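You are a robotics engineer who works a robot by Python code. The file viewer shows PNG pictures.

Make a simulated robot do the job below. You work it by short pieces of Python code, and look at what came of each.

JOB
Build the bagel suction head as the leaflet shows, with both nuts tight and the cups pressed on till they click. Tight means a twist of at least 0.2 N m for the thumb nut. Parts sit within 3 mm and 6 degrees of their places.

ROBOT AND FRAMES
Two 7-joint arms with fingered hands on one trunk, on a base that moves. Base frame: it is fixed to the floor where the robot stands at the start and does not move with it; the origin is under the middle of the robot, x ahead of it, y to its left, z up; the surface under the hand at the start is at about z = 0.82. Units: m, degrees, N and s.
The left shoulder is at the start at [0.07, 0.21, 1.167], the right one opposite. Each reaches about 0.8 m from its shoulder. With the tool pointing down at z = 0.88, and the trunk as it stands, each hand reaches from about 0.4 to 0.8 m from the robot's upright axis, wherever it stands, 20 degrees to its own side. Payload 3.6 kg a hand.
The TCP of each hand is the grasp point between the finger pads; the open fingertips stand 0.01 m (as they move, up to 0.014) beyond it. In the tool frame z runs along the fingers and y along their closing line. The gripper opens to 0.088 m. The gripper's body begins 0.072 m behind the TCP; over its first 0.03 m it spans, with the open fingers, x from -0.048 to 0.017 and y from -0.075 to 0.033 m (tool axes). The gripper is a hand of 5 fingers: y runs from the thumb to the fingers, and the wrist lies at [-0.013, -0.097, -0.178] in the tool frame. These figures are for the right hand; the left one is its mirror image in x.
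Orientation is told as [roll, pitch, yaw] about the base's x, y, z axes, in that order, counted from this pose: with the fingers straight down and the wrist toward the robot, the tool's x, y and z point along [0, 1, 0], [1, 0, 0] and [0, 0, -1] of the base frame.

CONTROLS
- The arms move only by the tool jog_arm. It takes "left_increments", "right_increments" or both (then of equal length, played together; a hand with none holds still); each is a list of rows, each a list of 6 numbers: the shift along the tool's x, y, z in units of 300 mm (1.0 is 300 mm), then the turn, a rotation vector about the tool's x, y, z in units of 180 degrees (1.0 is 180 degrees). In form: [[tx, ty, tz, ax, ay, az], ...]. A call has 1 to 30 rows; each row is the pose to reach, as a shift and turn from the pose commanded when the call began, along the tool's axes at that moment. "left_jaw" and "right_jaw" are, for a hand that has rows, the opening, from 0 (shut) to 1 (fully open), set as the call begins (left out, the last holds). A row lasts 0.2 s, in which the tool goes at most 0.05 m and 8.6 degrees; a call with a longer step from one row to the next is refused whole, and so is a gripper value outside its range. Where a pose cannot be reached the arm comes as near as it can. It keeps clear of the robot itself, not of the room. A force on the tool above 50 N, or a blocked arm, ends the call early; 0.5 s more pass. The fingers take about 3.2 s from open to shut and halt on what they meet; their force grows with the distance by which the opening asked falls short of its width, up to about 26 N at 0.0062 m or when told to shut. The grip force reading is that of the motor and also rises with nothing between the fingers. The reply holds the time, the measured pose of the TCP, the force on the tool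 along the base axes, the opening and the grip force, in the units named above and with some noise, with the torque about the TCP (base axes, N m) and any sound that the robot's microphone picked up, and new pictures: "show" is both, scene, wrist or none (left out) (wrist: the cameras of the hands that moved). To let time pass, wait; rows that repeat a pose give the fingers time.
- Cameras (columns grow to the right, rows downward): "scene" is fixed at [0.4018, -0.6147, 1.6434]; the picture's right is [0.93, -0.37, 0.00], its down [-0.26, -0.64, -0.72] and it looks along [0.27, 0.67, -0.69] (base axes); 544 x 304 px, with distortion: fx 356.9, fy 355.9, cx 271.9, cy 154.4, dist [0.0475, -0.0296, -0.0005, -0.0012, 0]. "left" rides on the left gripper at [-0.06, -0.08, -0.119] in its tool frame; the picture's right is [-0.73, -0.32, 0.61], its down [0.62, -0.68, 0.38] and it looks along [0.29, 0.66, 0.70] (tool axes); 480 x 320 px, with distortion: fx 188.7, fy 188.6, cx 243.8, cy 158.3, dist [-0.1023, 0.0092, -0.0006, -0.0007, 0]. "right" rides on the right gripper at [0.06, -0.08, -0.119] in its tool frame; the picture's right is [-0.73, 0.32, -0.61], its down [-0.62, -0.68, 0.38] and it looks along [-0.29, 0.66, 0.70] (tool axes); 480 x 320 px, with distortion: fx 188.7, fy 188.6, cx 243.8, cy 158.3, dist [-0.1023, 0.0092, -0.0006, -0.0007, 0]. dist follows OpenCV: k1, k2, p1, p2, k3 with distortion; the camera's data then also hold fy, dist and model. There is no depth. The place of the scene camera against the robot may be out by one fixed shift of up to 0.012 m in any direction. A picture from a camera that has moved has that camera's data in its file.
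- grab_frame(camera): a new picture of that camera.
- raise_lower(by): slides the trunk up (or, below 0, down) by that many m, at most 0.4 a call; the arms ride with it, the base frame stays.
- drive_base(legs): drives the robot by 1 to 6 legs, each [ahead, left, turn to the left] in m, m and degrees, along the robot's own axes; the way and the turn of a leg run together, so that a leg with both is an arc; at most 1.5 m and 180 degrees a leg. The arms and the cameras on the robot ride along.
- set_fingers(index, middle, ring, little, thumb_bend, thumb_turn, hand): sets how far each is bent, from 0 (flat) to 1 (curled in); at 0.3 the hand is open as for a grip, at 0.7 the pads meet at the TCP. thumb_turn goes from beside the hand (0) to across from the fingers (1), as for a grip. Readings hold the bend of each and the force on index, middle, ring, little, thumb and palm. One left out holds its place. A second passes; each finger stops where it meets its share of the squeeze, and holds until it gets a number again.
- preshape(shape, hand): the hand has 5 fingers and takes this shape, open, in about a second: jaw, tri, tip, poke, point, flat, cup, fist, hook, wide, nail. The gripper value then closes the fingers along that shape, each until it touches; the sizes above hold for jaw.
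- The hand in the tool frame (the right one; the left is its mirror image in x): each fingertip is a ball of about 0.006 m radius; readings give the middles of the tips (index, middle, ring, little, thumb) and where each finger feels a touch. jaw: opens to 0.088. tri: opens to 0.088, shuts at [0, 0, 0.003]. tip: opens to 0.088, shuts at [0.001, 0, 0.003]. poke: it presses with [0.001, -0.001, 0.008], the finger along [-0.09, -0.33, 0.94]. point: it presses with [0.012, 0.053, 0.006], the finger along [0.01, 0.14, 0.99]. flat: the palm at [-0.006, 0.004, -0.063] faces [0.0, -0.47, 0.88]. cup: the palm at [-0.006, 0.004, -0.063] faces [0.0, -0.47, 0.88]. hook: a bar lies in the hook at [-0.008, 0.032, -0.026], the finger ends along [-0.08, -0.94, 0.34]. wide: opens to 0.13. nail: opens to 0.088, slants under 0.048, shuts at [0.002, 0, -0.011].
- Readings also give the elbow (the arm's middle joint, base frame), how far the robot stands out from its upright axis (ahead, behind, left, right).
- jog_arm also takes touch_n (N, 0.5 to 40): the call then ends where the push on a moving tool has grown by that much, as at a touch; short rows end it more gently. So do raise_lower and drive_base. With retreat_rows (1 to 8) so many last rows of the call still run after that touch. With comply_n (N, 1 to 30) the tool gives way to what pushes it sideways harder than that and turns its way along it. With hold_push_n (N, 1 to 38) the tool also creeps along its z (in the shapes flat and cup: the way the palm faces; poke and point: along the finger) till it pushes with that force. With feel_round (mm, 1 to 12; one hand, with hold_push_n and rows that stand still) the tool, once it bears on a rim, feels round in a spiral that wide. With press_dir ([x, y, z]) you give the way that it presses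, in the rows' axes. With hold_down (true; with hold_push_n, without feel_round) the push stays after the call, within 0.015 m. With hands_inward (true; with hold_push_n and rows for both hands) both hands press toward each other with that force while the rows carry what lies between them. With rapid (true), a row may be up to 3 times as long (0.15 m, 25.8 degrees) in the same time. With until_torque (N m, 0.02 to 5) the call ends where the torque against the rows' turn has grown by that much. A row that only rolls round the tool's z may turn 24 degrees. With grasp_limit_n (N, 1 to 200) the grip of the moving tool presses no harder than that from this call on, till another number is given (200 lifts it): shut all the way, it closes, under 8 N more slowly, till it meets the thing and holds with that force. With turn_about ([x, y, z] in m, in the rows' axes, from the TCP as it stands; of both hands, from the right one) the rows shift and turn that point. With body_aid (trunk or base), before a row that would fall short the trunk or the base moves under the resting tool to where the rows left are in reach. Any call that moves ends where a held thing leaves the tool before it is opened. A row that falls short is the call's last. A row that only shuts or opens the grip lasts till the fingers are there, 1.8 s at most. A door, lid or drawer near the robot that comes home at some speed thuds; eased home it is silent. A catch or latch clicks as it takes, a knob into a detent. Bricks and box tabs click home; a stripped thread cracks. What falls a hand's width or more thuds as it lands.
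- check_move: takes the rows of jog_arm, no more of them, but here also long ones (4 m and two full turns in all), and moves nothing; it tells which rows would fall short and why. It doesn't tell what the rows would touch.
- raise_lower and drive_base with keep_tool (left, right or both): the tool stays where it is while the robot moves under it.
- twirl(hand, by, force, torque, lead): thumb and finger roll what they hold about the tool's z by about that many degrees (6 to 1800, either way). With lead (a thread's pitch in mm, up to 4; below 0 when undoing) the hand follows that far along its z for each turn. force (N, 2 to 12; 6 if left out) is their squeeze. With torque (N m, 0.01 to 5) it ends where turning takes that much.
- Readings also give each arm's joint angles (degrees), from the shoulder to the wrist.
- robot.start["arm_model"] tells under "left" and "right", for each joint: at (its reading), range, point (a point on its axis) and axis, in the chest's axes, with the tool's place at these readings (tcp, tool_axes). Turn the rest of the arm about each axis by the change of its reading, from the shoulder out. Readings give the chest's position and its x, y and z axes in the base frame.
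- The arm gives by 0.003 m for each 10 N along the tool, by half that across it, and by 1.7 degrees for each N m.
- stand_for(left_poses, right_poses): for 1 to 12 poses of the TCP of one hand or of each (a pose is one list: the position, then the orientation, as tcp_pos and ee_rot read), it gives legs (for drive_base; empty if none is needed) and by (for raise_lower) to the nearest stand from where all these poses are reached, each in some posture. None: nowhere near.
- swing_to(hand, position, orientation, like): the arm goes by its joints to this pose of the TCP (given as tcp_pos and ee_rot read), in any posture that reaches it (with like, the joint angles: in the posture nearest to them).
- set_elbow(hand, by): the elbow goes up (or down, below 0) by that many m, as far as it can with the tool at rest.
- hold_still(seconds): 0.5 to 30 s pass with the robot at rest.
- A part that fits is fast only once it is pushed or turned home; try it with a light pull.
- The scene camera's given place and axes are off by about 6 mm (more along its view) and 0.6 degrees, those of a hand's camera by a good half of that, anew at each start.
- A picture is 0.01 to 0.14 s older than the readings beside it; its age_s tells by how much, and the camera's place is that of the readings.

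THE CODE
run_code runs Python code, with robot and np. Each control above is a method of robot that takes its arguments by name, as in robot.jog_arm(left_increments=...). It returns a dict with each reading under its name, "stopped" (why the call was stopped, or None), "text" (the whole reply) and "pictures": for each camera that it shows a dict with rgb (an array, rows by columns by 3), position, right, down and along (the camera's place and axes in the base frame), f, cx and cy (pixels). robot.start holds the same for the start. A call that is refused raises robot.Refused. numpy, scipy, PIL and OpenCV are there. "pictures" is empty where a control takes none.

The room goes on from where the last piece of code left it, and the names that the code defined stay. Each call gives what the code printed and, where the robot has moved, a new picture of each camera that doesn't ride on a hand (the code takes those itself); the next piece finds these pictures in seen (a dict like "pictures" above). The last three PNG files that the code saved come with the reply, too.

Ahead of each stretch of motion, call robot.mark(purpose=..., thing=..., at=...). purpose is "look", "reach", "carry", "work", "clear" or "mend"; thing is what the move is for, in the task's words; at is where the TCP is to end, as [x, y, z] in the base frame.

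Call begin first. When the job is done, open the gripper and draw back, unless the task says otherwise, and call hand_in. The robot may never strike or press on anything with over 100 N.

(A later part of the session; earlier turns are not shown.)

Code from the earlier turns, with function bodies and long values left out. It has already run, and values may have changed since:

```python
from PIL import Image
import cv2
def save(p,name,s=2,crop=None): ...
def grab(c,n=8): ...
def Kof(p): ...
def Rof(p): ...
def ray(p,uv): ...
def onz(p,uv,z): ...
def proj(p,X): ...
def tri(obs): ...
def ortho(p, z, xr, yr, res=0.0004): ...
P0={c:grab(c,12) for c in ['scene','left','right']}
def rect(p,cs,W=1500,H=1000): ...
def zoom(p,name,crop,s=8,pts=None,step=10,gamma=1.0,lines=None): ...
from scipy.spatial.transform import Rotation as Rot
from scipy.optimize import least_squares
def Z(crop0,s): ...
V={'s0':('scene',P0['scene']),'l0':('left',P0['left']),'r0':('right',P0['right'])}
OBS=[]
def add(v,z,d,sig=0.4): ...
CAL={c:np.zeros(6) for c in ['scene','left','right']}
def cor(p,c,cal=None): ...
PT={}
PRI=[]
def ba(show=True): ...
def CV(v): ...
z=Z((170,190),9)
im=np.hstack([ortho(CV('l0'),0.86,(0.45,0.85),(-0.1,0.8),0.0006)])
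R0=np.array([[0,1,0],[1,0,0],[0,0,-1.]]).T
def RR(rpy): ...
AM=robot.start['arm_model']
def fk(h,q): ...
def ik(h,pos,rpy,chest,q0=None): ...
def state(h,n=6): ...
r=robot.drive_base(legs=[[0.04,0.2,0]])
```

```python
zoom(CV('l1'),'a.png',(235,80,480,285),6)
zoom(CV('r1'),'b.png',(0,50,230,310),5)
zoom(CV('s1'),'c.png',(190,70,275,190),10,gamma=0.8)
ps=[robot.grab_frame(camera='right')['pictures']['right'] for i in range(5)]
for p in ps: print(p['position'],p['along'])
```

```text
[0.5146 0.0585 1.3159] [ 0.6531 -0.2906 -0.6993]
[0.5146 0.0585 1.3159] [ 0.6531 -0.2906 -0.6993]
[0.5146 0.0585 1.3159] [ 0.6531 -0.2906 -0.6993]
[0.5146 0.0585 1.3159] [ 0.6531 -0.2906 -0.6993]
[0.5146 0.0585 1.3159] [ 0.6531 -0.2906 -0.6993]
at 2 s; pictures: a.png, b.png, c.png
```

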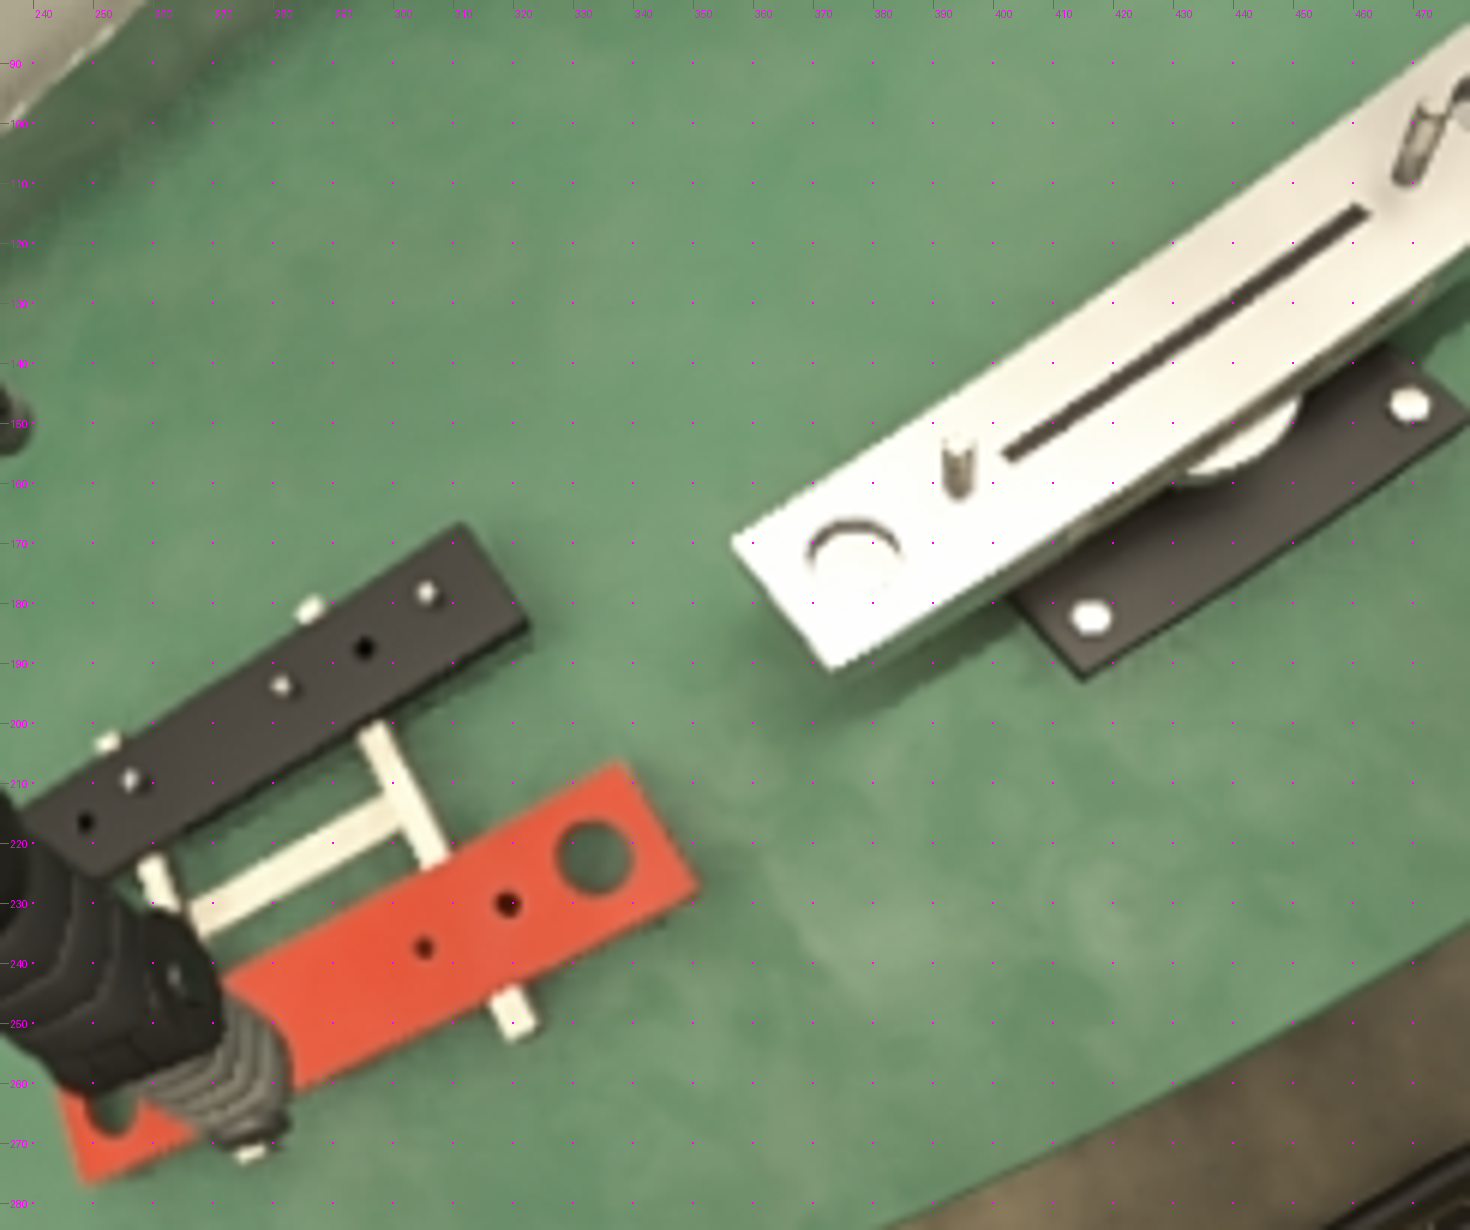

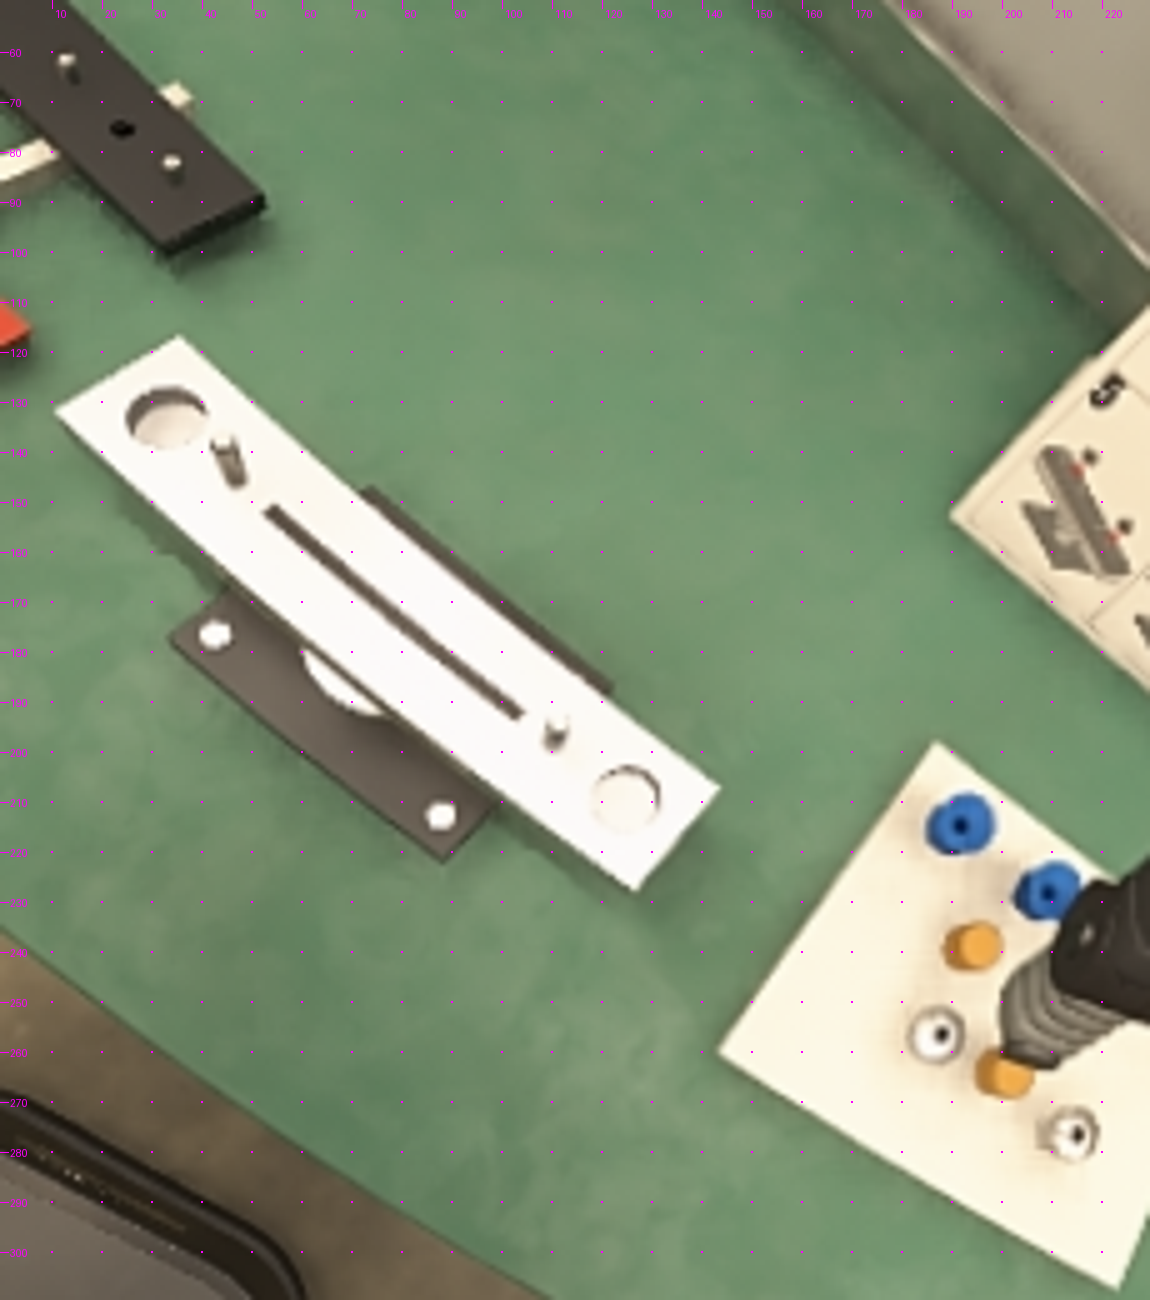

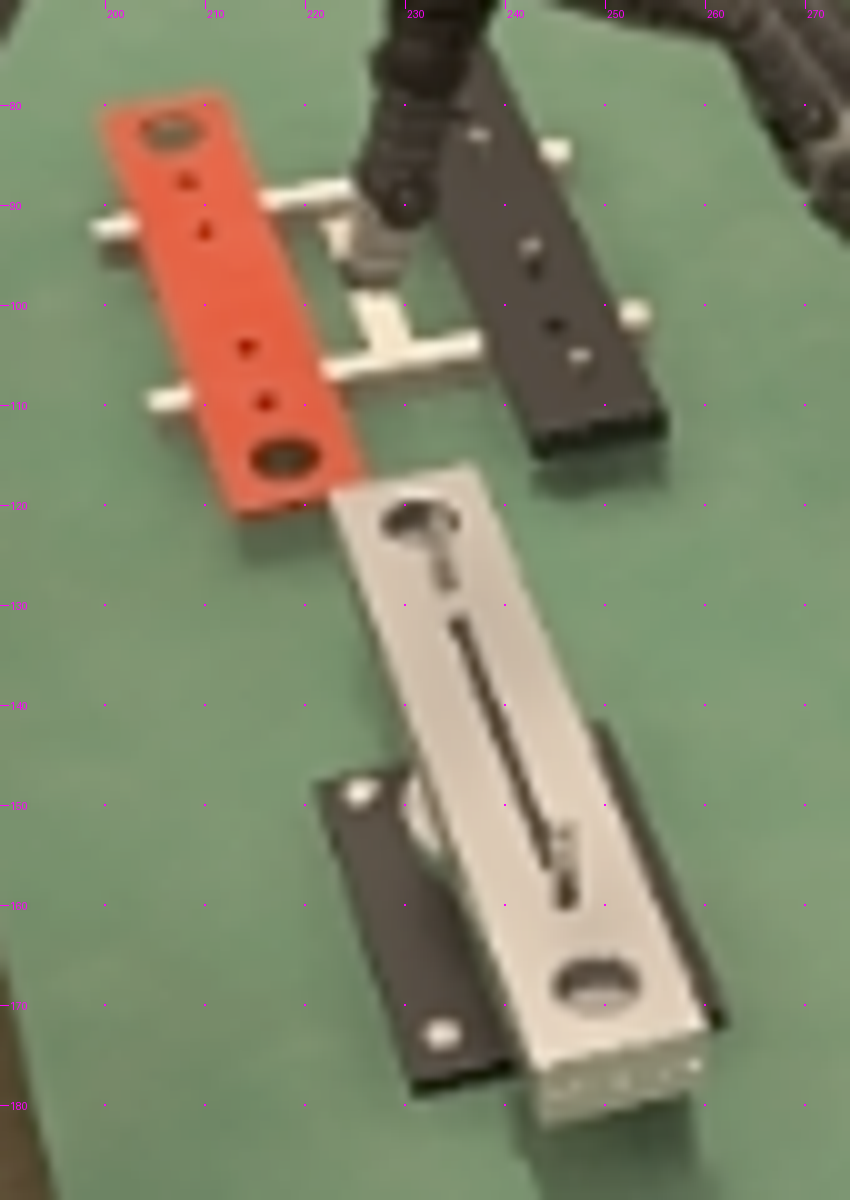

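```python
add('l1',Z((235,80),6),dict(bFL=(728,540),bNL=(832,672),pkL=(856,557),sLb=(958,487),sLt=(958,440),sRb=(1406,176),sRt=(1433,108),boltL=(1091,617),boltR=(1409,404),pFR=(461,520),pNR=(528,617),psR=(364,648),psL=(85,822),pn4=(426,592),pn3=(281,685),pn2=(129,779),gFR=(622,759),gNR=(702,886),ghR=(594,857),gsR=(508,904),g2=(424,947),gNL=(86,1187)))
add('r1',Z((0,50),5),dict(bFL=(179,335),bNL=(53,411),bFR=(722,788),bNR=(636,892),pkL=(167,418),pkR=(626,799),sLb=(236,481),sLt=(222,441),sRb=(554,741),boltL=(215,635),boltR=(441,816),pFR=(263,194),pNR=(163,246),psR=(122,129),pn4=(171,162),pn3=(66,60),shFL=(936,741),shNL=(717,1051),shNR=(1119,1291),c1=(967,822),f1=(979,945),n1=(942,1034),n2=(1078,1134)))
add('s0',Z((190,70),10),dict(bFL=(474,464),bNL=(329,490),pkL=(420,521),sRb=(566,900),gFL=(226,89),gNL=(96,107),gNR=(232,518),ghL=(173,131),gsL=(188,181),g1=(205,231),g2=(247,347),gsR=(266,402),ghR=(285,457),psR=(555,326),pn4=(579,356),pn3=(530,246),pn2=(479,134),pFR=(667,409),pNR=(533,433)))
add('l0',Z((170,190),9),dict(gFL=(190,752),gNL=(212,908),ghL=(247,806),gsL=(315,773),g1=(388,738),g2=(572,650),pFL=(140,455),pNL=(152,575),pFR=(670,108),pNR=(718,243),psL=(247,448),pn4=(604,201),pn1=(160,486)))
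PRI.append(lambda p,c:[(p[k][2]-p['gsR'][2])/0.0002 for k in ['gFL','gNL','gFR','gNR','ghL','ghR','gsL','g1','g2']]+[(p[k][2]-p['psR'][2])/0.0002 for k in ['pFL','pNL','pFR','pNR','psL']]+[(p[k][2]-p['pn4'][2])/0.0002 for k in ['pn1','pn2','pn3']])
VE={}
def fproj(p,pos,R,X):
    Y=(X-pos)@R.T;x=Y[:,0]/Y[:,2];y=Y[:,1]/Y[:,2];k1,k2,p1,p2,k3=p['dist'];r2=x*x+y*y;g=1+k1*r2+k2*r2*r2
    return np.c_[p['f']*(x*g+2*p1*x*y+p2*(r2+2*x*x))+p['cx'],p['fy']*(y*g+p1*(r2+2*y*y)+2*p2*x*y)+p['cy']]
def CV(v): return cor(V[v][1],V[v][0],{V[v][0]:CAL[V[v][0]]+VE.get(v,np.zeros(6))})
def ba(show=None):
    names=sorted({k for _,k,_,_ in OBS})
    for k in names:
        if k not in PT:
            o=[(CV(v),uv) for v,kk,uv,_ in OBS if kk==k]
            PT[k]=tri(o)[0] if len(o)>1 else onz(o[0][0],o[0][1],0.87)
    cams=list(CAL);vs=[v for v in V if any(o[0]==v for o in OBS)];n0=18+6*len(vs)
    def un(x):
        return {c:x[6*i:6*i+6] for i,c in enumerate(cams)},{v:x[18+6*i:24+6*i] for i,v in enumerate(vs)},{k:x[n0+3*i:n0+3+3*i] for i,k in enumerate(names)}
    byv={}
    for v in vs:
        o=[o for o in OBS if o[0]==v];byv[v]=(np.array([names.index(a[1]) for a in o]),np.array([a[2] for a in o]),np.array([a[3] for a in o])[:,None],Rof(V[v][1]))
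    X0=np.concatenate([PT[k] for k in names])
    def f(x):
        cal,ve,pt=un(x);r=[];XX=x[n0:].reshape(-1,3)
        for v,(ix,uv,sg,R) in byv.items():
            c,p=V[v];e=cal[c]+ve[v]
            r.append(((fproj(p,p['position']+R.T@e[:3],cv2.Rodrigues(e[3:])[0]@R,XX[ix])-uv)/sg).ravel())
            r.append(ve[v][:3]/0.0004);r.append(ve[v][3:]/np.radians(0.1))
        for c in cams:
            s=(0.009,0.6) if c=='scene' else (0.0025,0.3)
            r.append(cal[c][:3]/s[0]);r.append(cal[c][3:]/np.radians(s[1]))
        for g in PRI: r.append(np.ravel(g(pt,cal)))
        r.append((x[n0:]-X0)/0.5)
        return np.concatenate(r)
    x0=np.concatenate([CAL[c] for c in cams]+[VE.get(v,np.zeros(6)) for v in vs]+[X0])
    s=least_squares(f,x0,x_scale=0.001,loss='soft_l1',f_scale=2,max_nfev=25)
    cal,ve,pt=un(s.x);CAL.update(cal);PT.update(pt);VE.update(ve)
    C=np.sqrt(np.diag(np.linalg.inv(s.jac.T@s.jac)))
    print('cost',s.cost,len(s.fun)-len(x0)-len(X0))
    for i,c in enumerate(cams): print(c,(CAL[c][:3]*1000).round(1),np.degrees(CAL[c][3:]).round(2),(C[6*i:6*i+3]*1000).round(1))
    for v in vs[-5:]: print(v,(VE[v][:3]*1000).round(1),np.degrees(VE[v][3:]).round(2))
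    for i,k in enumerate(names):
        e=[(v,round(float(np.linalg.norm(proj(CV(v),PT[k])-uv)),1)) for v,kk,uv,_ in OBS if kk==k]
        e=[a for a in e if a[1]>0.7]
        if show is None or k in show or e: print(k,PT[k],(C[n0+3*i:n0+3+3*i]*1000).round(1),e)
ba()
```

```text
cost 20.0217034730147 172
scene [0.2 6.8 8.1] [0.55 0.23 0.26] [4.5 3.9 4.5]
left [0.4 1.6 4.3] [-0.    0.1   0.14] [1.9 2.2 2.5]
right [ 4.3  0.4 -3.4] [ 0.1  -0.04 -0.01] [2.4 1.9 2.4]
s0 [0. 0. 0.] [0.01 0.01 0.01]
l0 [-0.   0.2  0.2] [ 0.03  0.04 -0.01]
r0 [0.1 0.1 0. ] [ 0.06 -0.04  0.04]
l1 [ 0.  -0.1 -0.1] [-0.03 -0.03  0.03]
r1 [ 0.  -0.1 -0.1] [-0.05  0.04 -0.04]
bFL [0.637  0.3028 0.8987] [2.7 2.4 2.9] []
bFR [0.6213 0.034  0.8987] [2.6 2.3 2.9] []
bNL [0.5876 0.3057 0.8987] [2.6 2.4 2.9] []
bNR [0.5716 0.0365 0.8987] [2.5 2.2 2.9] []
boltL [0.5705 0.2288 0.8368] [2.7 2.4 3.1] []
boltR [0.5638 0.1155 0.8368] [2.7 2.3 3.1] []
c1 [ 0.679  -0.0734  0.8676] [2.8 2.4 3.1] []
c2 [ 0.6755 -0.1328  0.8676] [2.8 2.5 3.1] []
c3 [ 0.6719 -0.1925  0.8676] [2.9 2.6 3.1] []
c4 [ 0.6682 -0.2518  0.8676] [2.9 2.7 3.1] []
f1 [ 0.6361 -0.1147  0.8527] [2.8 2.4 3.1] []
f2 [ 0.593  -0.1597  0.8527] [2.7 2.5 3.1] []
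g1 [0.6024 0.5501 0.842 ] [3.1 3.6 3.4] []
g2 [0.5972 0.4701 0.842 ] [2.9 3.  3.4] []
gFL [0.6339 0.6442 0.842 ] [3.3 4.1 3.4] []
gFR [0.6158 0.373  0.842 ] [2.9 2.7 3.4] []
gNL [0.5821 0.6453 0.842 ] [3.1 3.9 3.4] []
gNR [0.5668 0.3757 0.842 ] [2.8 2.6 3.4] []
ghL [0.6069 0.6206 0.842 ] [3.2 4.  3.4] []
ghR [0.5929 0.4004 0.842 ] [2.9 2.7 3.4] []
gsL [0.6046 0.5854 0.842 ] [3.2 3.8 3.4] []
gsR [0.5948 0.435  0.842 ] [2.9 2.8 3.4] []
n1 [ 0.5924 -0.1191  0.8486] [2.7 2.4 3.1] []
n2 [ 0.5822 -0.2087  0.8486] [2.8 2.6 3.1] []
pFL [0.7402 0.6366 0.8508] [3.7 4.3 3.3] []
pFR [0.7252 0.3675 0.8508] [3.  2.7 3.3] []
pNL [0.6948 0.6396 0.8508] [3.6 4.2 3.3] []
pNR [0.676  0.3694 0.8508] [2.9 2.6 3.3] []
pkL [0.6106 0.2787 0.8987] [2.6 2.4 2.9] []
pkR [0.5974 0.0606 0.8987] [2.6 2.2 2.9] []
pn1 [0.7159 0.6135 0.8631] [3.6 4.2 3.4] []
pn2 [0.7123 0.5436 0.8631] [3.3 3.3 3.4] []
pn3 [0.7069 0.4636 0.8631] [3.1 3.  3.3] []
pn4 [0.7029 0.394  0.8631] [3.  2.7 3.3] []
psL [0.7145 0.5786 0.8508] [3.3 3.5 3.3] []
psR [0.7048 0.4293 0.8508] [3.  2.8 3.3] []
sLb [0.6092 0.2443 0.8987] [2.6 2.3 2.9] []
sLt [0.6092 0.2443 0.9299] [2.6 2.3 2.8] []
sRb [0.6001 0.0953 0.8987] [2.6 2.2 2.9] []
sRt [0.6    0.0954 0.9298] [2.5 2.2 2.8] []
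shFL [ 0.7208 -0.0459  0.8303] [3.  2.4 3.1] []
shFR [ 0.7066 -0.2851  0.8303] [3.2 2.9 3.1] []
shNL [ 0.5417 -0.0358  0.8303] [2.7 2.3 3.1] []
shNR [ 0.5276 -0.2748  0.8303] [2.8 2.8 3.1] []
at 2 s; pictures: none, as the robot has not moved
```

```python
from scipy.spatial.transform import Slerp
LAST=r
def pose(h): return np.array(LAST[h+'_tcp_pos']),RR(LAST[h+'_ee_rot'])
def rep(r,h,full=False):
    global LAST; LAST=r
    ks=['tcp_pos','ee_rot','force','torque','gripper_width','gripper_force']+(['finger forces','bend','fingertips','joint angles'] if full else [])
    print('t',r['time'],'stopped',r['stopped'],*[f"{k}={r[h+'_'+k]}" for k in ks])
    base=('time','left_','right_','trunk travel','robot x','stands out','chest')
    std=['tcp_pos','ee_rot','force:','torque:','gripper_width','gripper_force','shape','bend','finger forces','fingertips','joint angles','elbow']
    for l in r['text'].split('\n'):
        if not l.startswith(base) or (l.startswith(h+'_') and not l[len(h)+1:].startswith(tuple(std))): print('   >',l)
    return r
def mkrows(h,wps,v=0.04,w=7.0,blend=0.02,start=None,hold=0):
    p0,Ra=start or pose(h)
    Ps=[p0];Rs=[Ra]
    for p,o in wps:
        Ps.append(np.array(p,float));Rs.append(Rs[-1] if o is None else (RR(o) if np.ndim(o)==1 else o))
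    Ps=np.array(Ps);Rs=Rot.from_matrix(Rs)
    L=np.array([max(np.linalg.norm(Ps[i+1]-Ps[i])/v,np.degrees((Rs[i+1]*Rs[i].inv()).magnitude())/w,1e-3) for i in range(len(Ps)-1)])
    S=np.r_[0,np.cumsum(L)];T=S[-1];sl=Slerp(S,Rs)
    n=1
    while True:
        st=np.minimum(1,np.minimum((np.arange(n)+1)*0.45,(n-np.arange(n))*0.35)) if T>1.01 else np.ones(n)
        if st.sum()>=T-0.011: break
        n+=1
    ss=np.minimum(np.cumsum(st)/st.sum()*T,T);rows=[]
    for s in ss:
        b=min(blend/v,s,T-s);q=np.linspace(s-b,s+b,9)
        p=np.array([np.interp(q,S,Ps[:,j]).mean() for j in range(3)])
        R=sl(s).as_matrix()
        rows.append(list(np.r_[Ra.T@(p-p0)/0.3,Rot.from_matrix(Ra.T@R).as_rotvec()/np.pi]))
    rows+= [rows[-1]]*hold
    return [[float(a) for a in x] for x in rows]
def go(h,wps,v=0.04,w=7.0,blend=0.02,jaw=None,hold=0,full=False,**kw):
    rows=mkrows(h,wps,v,w,blend,hold=hold)
    a={h+'_increments':rows}
    if jaw is not None: a[h+'_jaw']=jaw
    return rep(robot.jog_arm(**a,**kw),h,full)
def chk(h,wps,**kw):
    print(robot.check_move(**{h+'_increments':mkrows(h,wps,**kw)})['text'])
def still(h,n=1,jaw=None,full=True,**kw):
    a={h+'_increments':[[0.]*6]*n}
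    if jaw is not None: a[h+'_jaw']=jaw
    return rep(robot.jog_arm(**a,**kw),h,full)
def mark(p,t,at): robot.mark(purpose=p,thing=t,at=[round(float(x),4) for x in at])
tg=[0.593,-0.158,0.915]
chk('right',[(tg,[0,0,0])])
mark('reach','first filter',tg)
rep(robot.preshape(shape='tri',hand='right'),'right',True)
go('right',[(tg,[0,0,0])],jaw=0.5,full=True)
V['r2']=('right',grab('right'))
zoom(CV('r2'),'a.png',(0,0,480,320),3,pts=[PT[k] for k in PT if PT[k][1]<0.15],step=20)
```

```text
every row is in reach
right fingertips at the last pose, as now bent (base frame): [[0.641, -0.155, 0.913], [0.642, -0.169, 0.912], [0.642, -0.183, 0.915], [0.64, -0.196, 0.931], [0.542, -0.16, 0.914]]
t 3.0 stopped None tcp_pos=[0.5946, -0.0016, 1.1974] ee_rot=[0.0, 0.0, 0.1] force=[0.5, -0.1, 0.2] torque=[-0.03, 0.0, 0.01] gripper_width=0.0865 gripper_force=0.0 finger forces=[0.1, 0.0, 0.0, 0.0, 0.0, 0.0] bend=[0.31, 0.3, 0.91, 0.92, 0.3, 0.97] fingertips=[[0.0071, 0.0499, 0.0025], [-0.0062, 0.0503, 0.0027], [-0.0217, -0.0053, -0.041], [-0.031, -0.0077, -0.0468], [-0.0001, -0.0498, 0.0011]] joint angles=[123.9, 48.8, -97.0, 97.9, 86.6, -81.0, 49.6]
t 6.2 stopped None tcp_pos=[0.5899, -0.1588, 0.9157] ee_rot=[0.1, 0.0, 0.1] force=[0.1, 0.3, -0.1] torque=[0.01, -0.02, 0.01] gripper_width=0.0438 gripper_force=0.1 finger forces=[0.0, 0.0, 0.0, 0.0, 0.0, 0.0] bend=[0.5, 0.5, 0.95, 0.96, 0.5, 1.0] fingertips=[[0.0068, 0.028, 0.0029], [-0.0063, 0.0277, 0.0043], [-0.0208, -0.0062, -0.047], [-0.0318, -0.0059, -0.0512], [0.0002, -0.0279, 0.0015]] joint angles=[98.2, 71.8, -113.1, 102.0, 63.9, -44.2, 43.4]
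   > right joints allow a turn about the tool's z of: [100.0, -90.0]
at 6 s; pictures: scene, a.png
```

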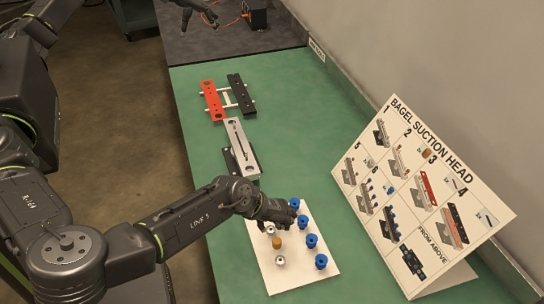

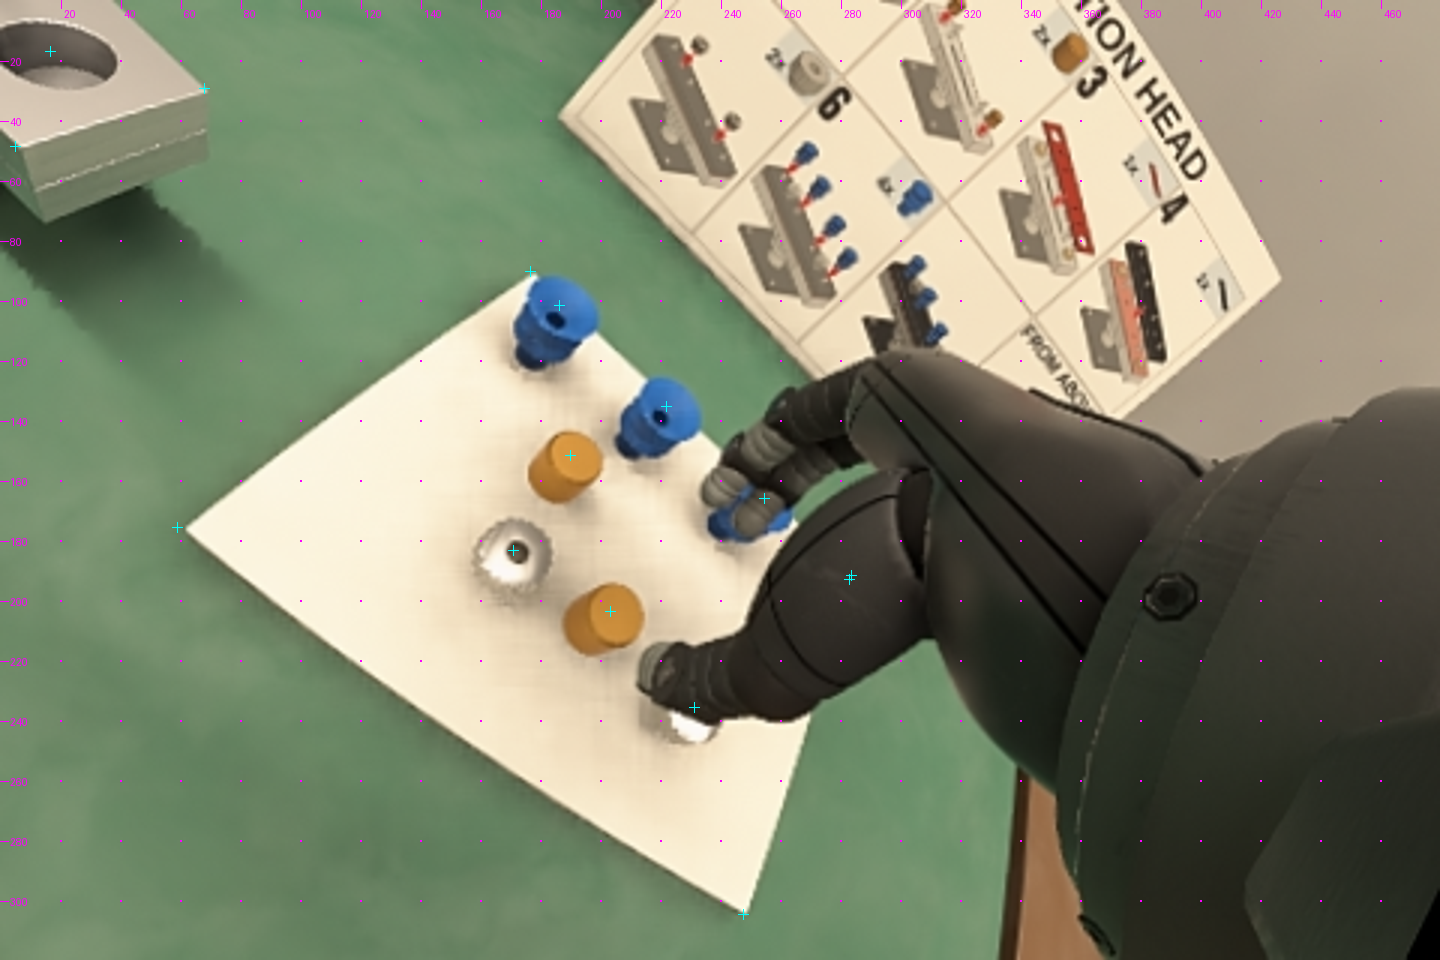

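```python
def tips(h):
    p,R=pose(h);return np.array(LAST[h+'_fingertips'])@R.T+p
def circ(c,r,n=(0,0,1)):
    n=np.array(n,float);n/=np.linalg.norm(n);a=np.cross(n,[1,0.1,0]);a/=np.linalg.norm(a);b=np.cross(n,a)
    t=np.linspace(0,2*np.pi,49)[:,None];return np.array(c)+r*(np.cos(t)*a+np.sin(t)*b)
def balls(h,p): return [circ(t,0.006,t-p['position']) for t in tips(h)[[0,1,4]]]
p=CV('r2')
zoom(p,'a.png',(145,80,275,250),7,lines=balls('right',p))
zoom(p,'b.png',(0,0,110,190),6)
pp,R=pose('right');print(R.T@(V['r2'][1]['position']-pp), Rof(V['r2'][1])@R)
```

```text
[ 0.0594 -0.081  -0.1197] [[-0.7253  0.3238 -0.6076]
 [-0.6239 -0.6822  0.3811]
 [-0.2911  0.6555  0.6968]]
at 6 s; pictures: a.png, b.png
```

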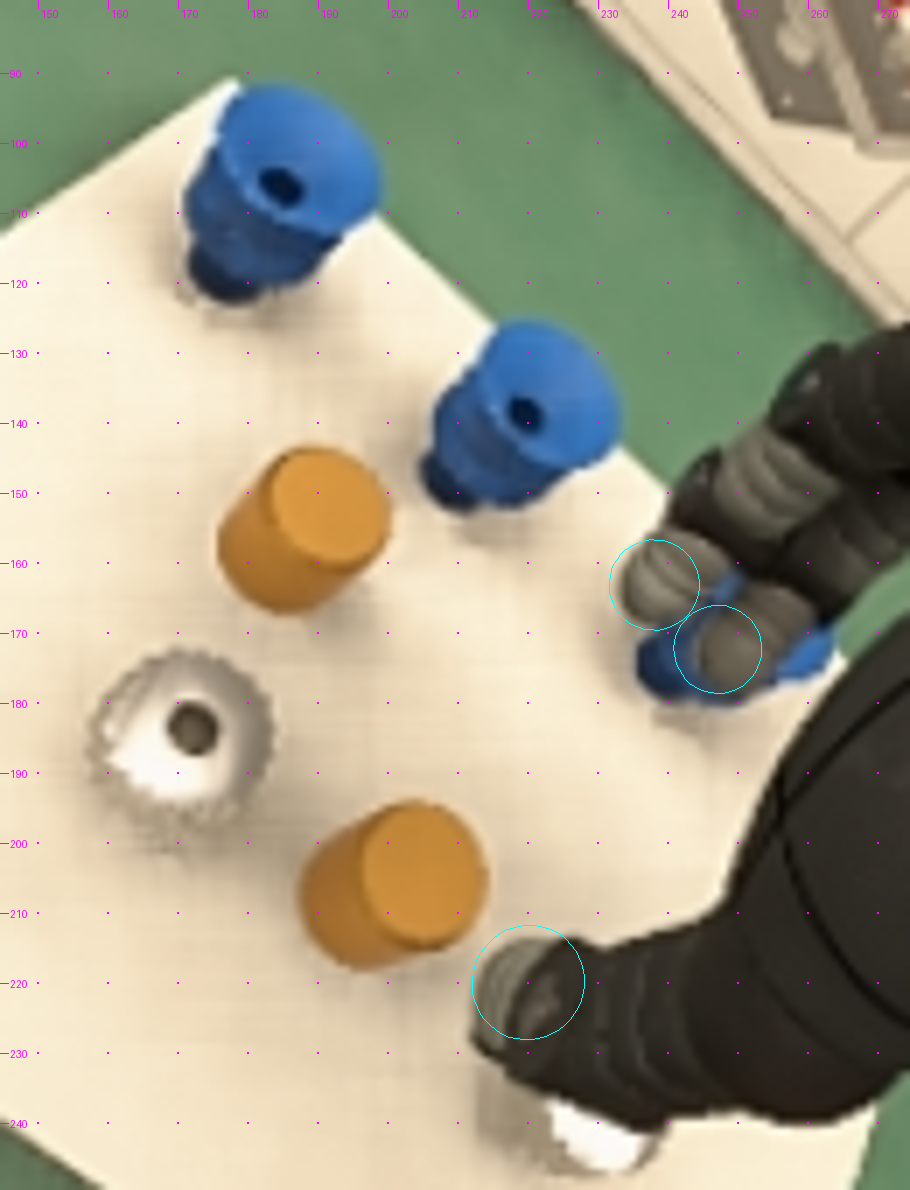

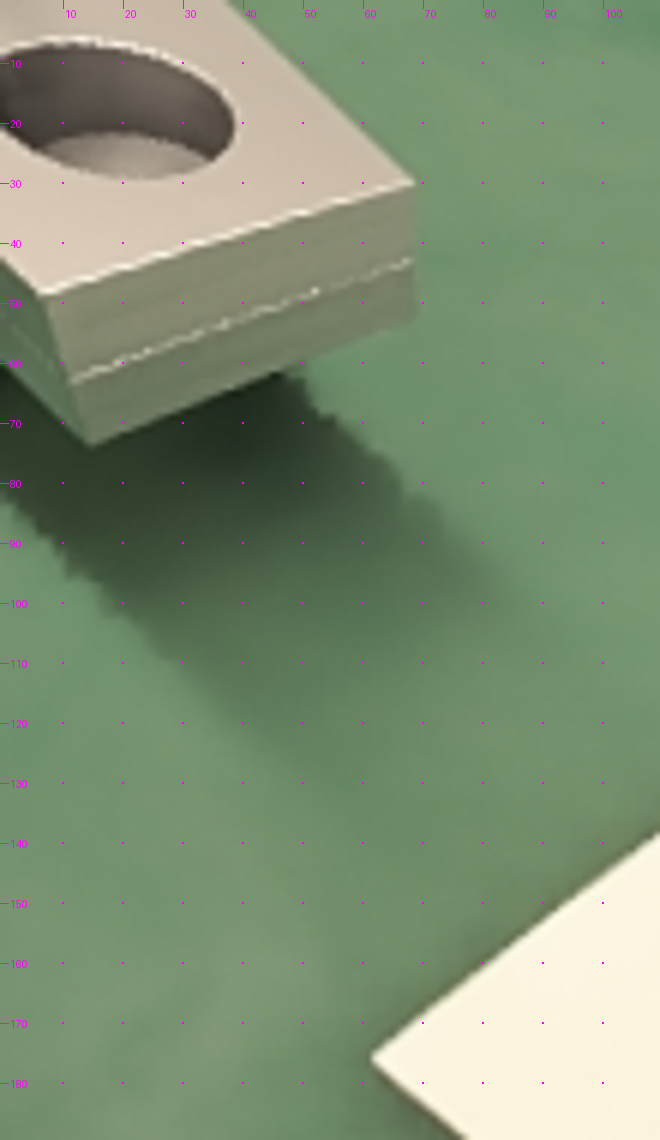

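```python
HE={'left':[],'right':[]}
def he_add(h,r,p):
    pp=np.array(r[h+'_tcp_pos']);R=RR(r[h+'_ee_rot']);HE[h].append((Rof(p)@(pp-p['position']),Rof(p)@R))
for h in HE: he_add(h,robot.start,P0[h]);he_add(h,r,V[h[0]+'1'][1]);he_add(h,LAST,robot.grab_frame(camera=h)['pictures'][h])
def he(h): return np.mean([a[0] for a in HE[h]],0),Rot.from_matrix([a[1] for a in HE[h]]).mean().as_matrix()
def cpose(h,p):
    t,Q=he(h);R=Rof(p);return p['position']+R.T@t,R.T@Q
CAMNOW={h:robot.grab_frame(camera=h)['pictures'][h] for h in HE}
def pose(h): return cpose(h,CAMNOW[h])
def rpy(R): return Rot.from_matrix(R@R0.T).as_euler('xyz',degrees=True)
_rep=rep
def rep(r,h,full=False):
    _rep(r,h,full)
    for g in HE:
        CAMNOW[g]=robot.grab_frame(camera=g)['pictures'][g];he_add(g,r,CAMNOW[g])
    p,R=pose(h);print('   cam-derived',p,rpy(R).round(2));return r
for h in HE: t,Q=he(h);print(h,-Q.T@t,[a[0] for a in HE[h]])
TOBS=[]  # (hand, point in tool frame, uv, sigma)
z=Z((145,80),7)
for i,xy in [(0,(665,582)),(1,(741,648)),(4,(529,993))]: TOBS.append(('right',np.array(LAST['right_fingertips'][i]),np.array(z(*xy)),0.8))
def tpri(pt,cal):
    out=[]
    for h,X,uv,s in TOBS:
        t,Q=HEc[h];out.append((fproj(P0[h],cal[h][:3],cv2.Rodrigues(cal[h][3:])[0],(t+Q@X)[None])[0]-uv)/s)
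    return out
PRI.append(tpri)
_ba=ba
def ba(show=None):
    global HEc;HEc={h:he(h) for h in HE};_ba(show)
add('r2',z,dict(c1=(301,159),c2=(550,394),f1=(331,506),f2=(424,876),n1=(192,728),shFL=(234,76)))
add('r2',Z((0,0),6),dict(bFR=(417,182),bNR=(42,294),shNL=(368,1057)),0.6)
ba(['f1','f2','n1','n2','c1','c2','pkL','pkR','shFL','sLt','sRt','gsR'])
p=CV('r2')
zoom(p,'b.png',(0,0,80,80),10,lines=[circ(PT['pkR'],0.0135),circ(PT['pkR']-[0,0,0.012],0.0135)])
zs=PT['shFL'][2]
zoom(p,'a.png',(145,80,275,250),7,lines=balls('right',p)+[circ(PT['f2'],0.012),circ([*PT['f2'][:2],zs],0.012),circ(PT['c1'],0.016),circ([*PT['c1'][:2],zs],0.008),circ(PT['n1']-[0,0,0.003],0.013)])
```

```text
left [-0.0608 -0.0806 -0.118 ] [array([0.0019, 0.0286, 0.1519]), array([0.0011, 0.0286, 0.1529]), array([0.0027, 0.0279, 0.1533])]
right [ 0.0589 -0.0808 -0.1186] [array([-0.0023,  0.0266,  0.1534]), array([-0.0034,  0.0268,  0.1511]), array([-0.0035,  0.0274,  0.1538])]
cost 28.053221913446166 196
scene [1.5 6.7 9.2] [0.64 0.22 0.29] [4.2 3.5 3.1]
left [1.9 1.1 6.6] [-0.02  0.05  0.2 ] [1.5 1.4 1.7]
right [ 3.1  0.1 -1.1] [ 0.11 -0.09  0.09] [0.6 0.6 1.7]
l0 [-0.1  0.2  0.2] [ 0.03  0.05 -0.01]
r0 [ 0.2  0.1 -0. ] [ 0.08 -0.1   0.03]
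l1 [ 0.1 -0.1 -0.1] [-0.03 -0.04  0.03]
r1 [ 0.1 -0.  -0.1] [-0.03 -0.01 -0.04]
r2 [-0.3 -0.1  0. ] [-0.04  0.08  0.01]
c1 [ 0.6801 -0.0746  0.8659] [1.4 1.  1.8] []
c2 [ 0.6767 -0.1338  0.8659] [1.4 1.  1.8] []
f1 [ 0.6375 -0.1159  0.8513] [1.3 1.  1.8] []
f2 [ 0.5941 -0.1611  0.8513] [1.2 1.  1.8] []
gsR [0.596  0.4335 0.8397] [2.  1.8 2.3] []
n1 [ 0.5936 -0.1199  0.8471] [1.2 1.  1.9] []
n2 [ 0.5836 -0.2097  0.8471] [1.3 1.2 2. ] []
pkL [0.6117 0.2774 0.8969] [1.6 1.3 1.7] []
pkR [0.5987 0.0595 0.8969] [1.3 1.  1.7] []
sLt [0.6103 0.243  0.928 ] [1.5 1.2 1.7] []
sRt [0.6012 0.0942 0.928 ] [1.3 1.  1.7] []
shFL [ 0.7221 -0.0471  0.8288] [1.5 1.1 1.9] []
at 6 s; pictures: b.png, a.png
```

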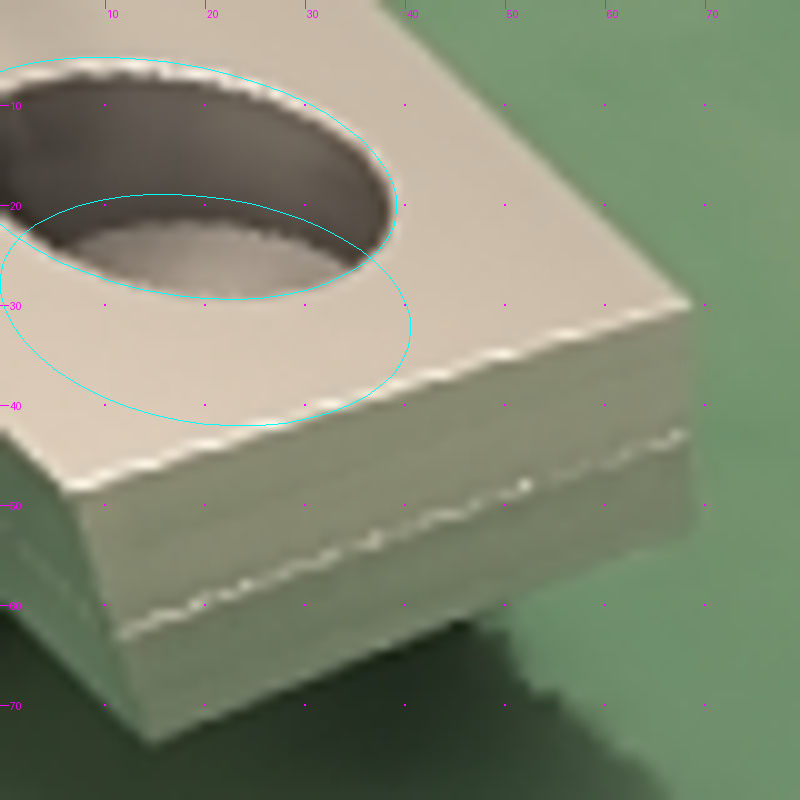

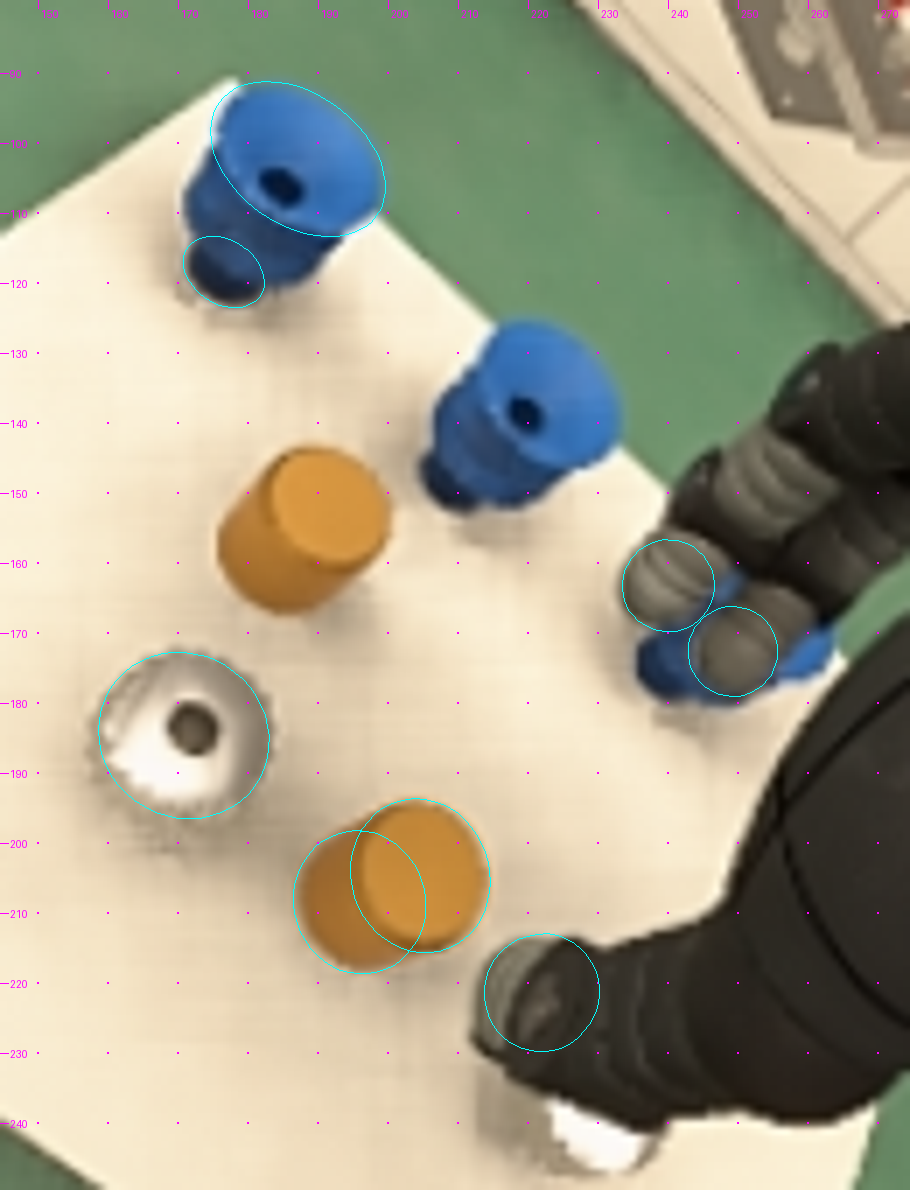

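```python
tg=[*PT['f2'][:2],0.848]
mark('reach','first filter',tg)
go('right',[(tg,[0,0,0])],v=0.03,jaw=0.42)
V['r3']=('right',grab('right'));p=CV('r3')
zoom(p,'a.png',(100,40,320,260),5,lines=balls('right',p)+[circ(PT['f2'],0.011),circ([*PT['f2'][:2],zs],0.011),circ(PT['f1'],0.011),circ([*PT['f1'][:2],zs],0.011),circ(PT['c1'],0.015),circ([*PT['c1'][:2],zs],0.007),circ(PT['n1'],0.004)])
```

```text
t 7.4 stopped None tcp_pos=[0.5941, -0.1605, 0.8473] ee_rot=[0.1, 0.1, 0.1] force=[0.1, 0.7, -0.4] torque=[-0.03, 0.0, 0.01] gripper_width=0.0363 gripper_force=0.0
   > right joints allow a turn about the tool's z of: [110.0, -10.0]
   cam-derived [ 0.5957 -0.1593  0.8476] [0.02 0.04 0.1 ]
at 7 s; pictures: scene, a.png
```

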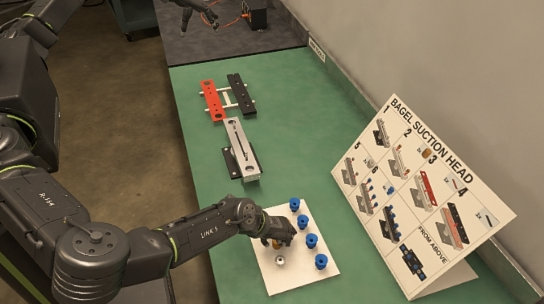

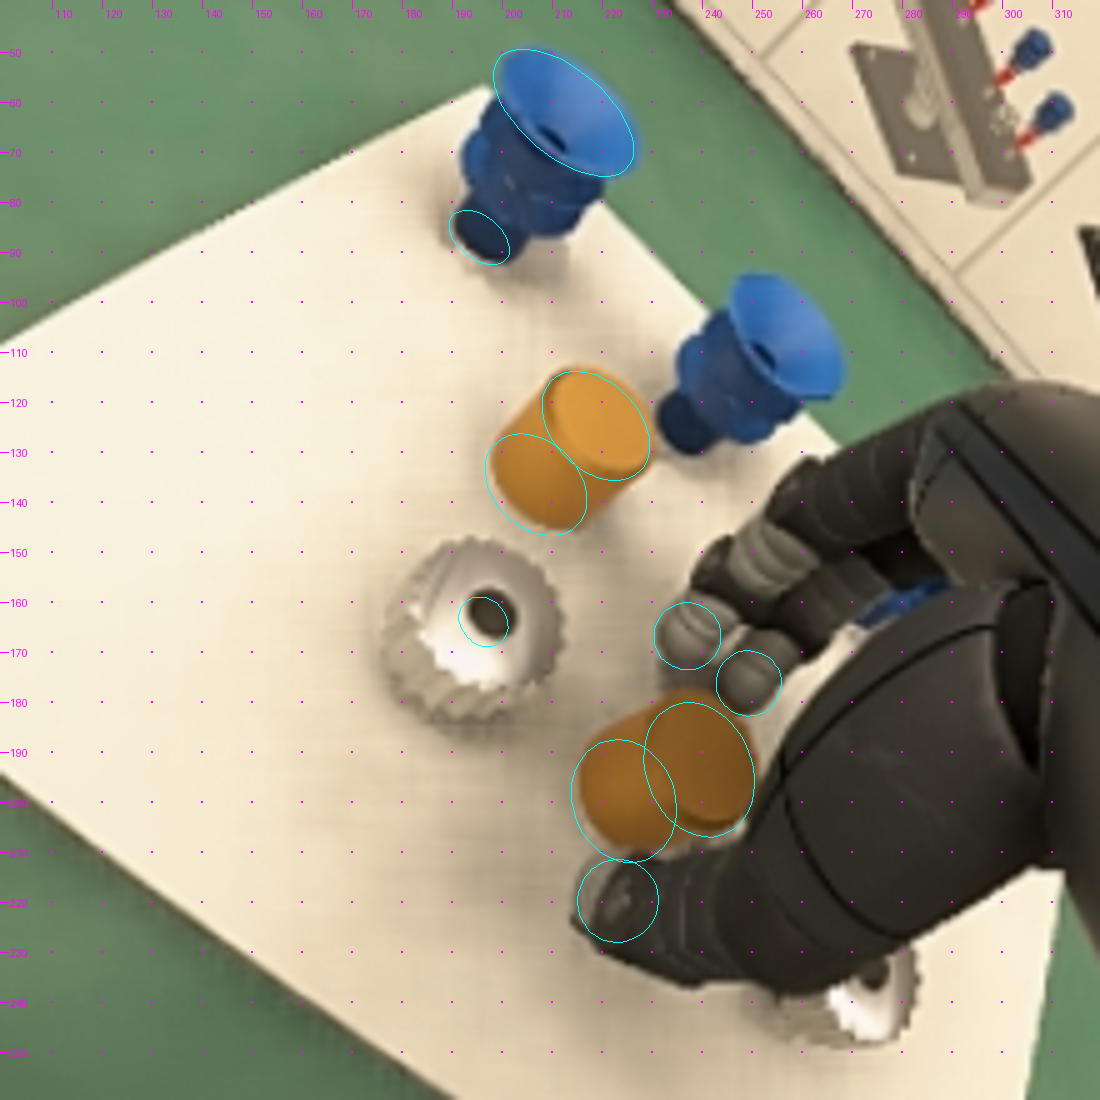

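```python
r=still('right',1,jaw=0,grasp_limit_n=8,show='wrist')
print(r['pictures']['right']['position'],CAMNOW['right']['position'],V['r3'][1]['position'])
V['r4']=('right',grab('right'));p=CV('r4')
zoom(p,'a.png',(170,110,290,250),7,lines=balls('right',p)+[circ(PT['f2'],0.011),circ([*PT['f2'][:2],zs],0.011),circ(PT['f1'],0.011),circ([*PT['f1'][:2],zs],0.011),circ(PT['n1'],0.004)])
```

```text
t 9.2 stopped None tcp_pos=[0.5941, -0.1607, 0.8477] ee_rot=[0.1, 0.0, 0.1] force=[0.3, 0.8, -0.1] torque=[0.03, 0.0, 0.0] gripper_width=0.0159 gripper_force=6.2 finger forces=[2.1, 3.5, 0.0, 0.1, 5.4, 0.1] bend=[0.65, 0.63, 0.98, 0.99, 0.6, 1.0] fingertips=[[0.0071, 0.0109, 0.0041], [-0.0071, 0.014, 0.0036], [-0.0212, -0.006, -0.0504], [-0.0306, -0.0073, -0.0546], [0.0002, -0.0168, 0.003]] joint angles=[90.6, 67.4, -116.6, 96.2, 56.0, -34.8, 50.8]
   > right_mean force: [0.09, 0.06, -0.03]
   > right_touch: [[0.0047, 0.0082, 0.0043], [-0.0062, 0.0094, 0.0028], -, -, [-0.0011, -0.013, 0.0026]]
   > right joints allow a turn about the tool's z of: [110.0, -10.0]
   cam-derived [ 0.5953 -0.1597  0.8479] [0.04 0.02 0.09]
[ 0.5153 -0.1003  0.9667] [ 0.5153 -0.1003  0.9667] [ 0.5154 -0.1001  0.9663]
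at 9 s; pictures: scene, a.png
```

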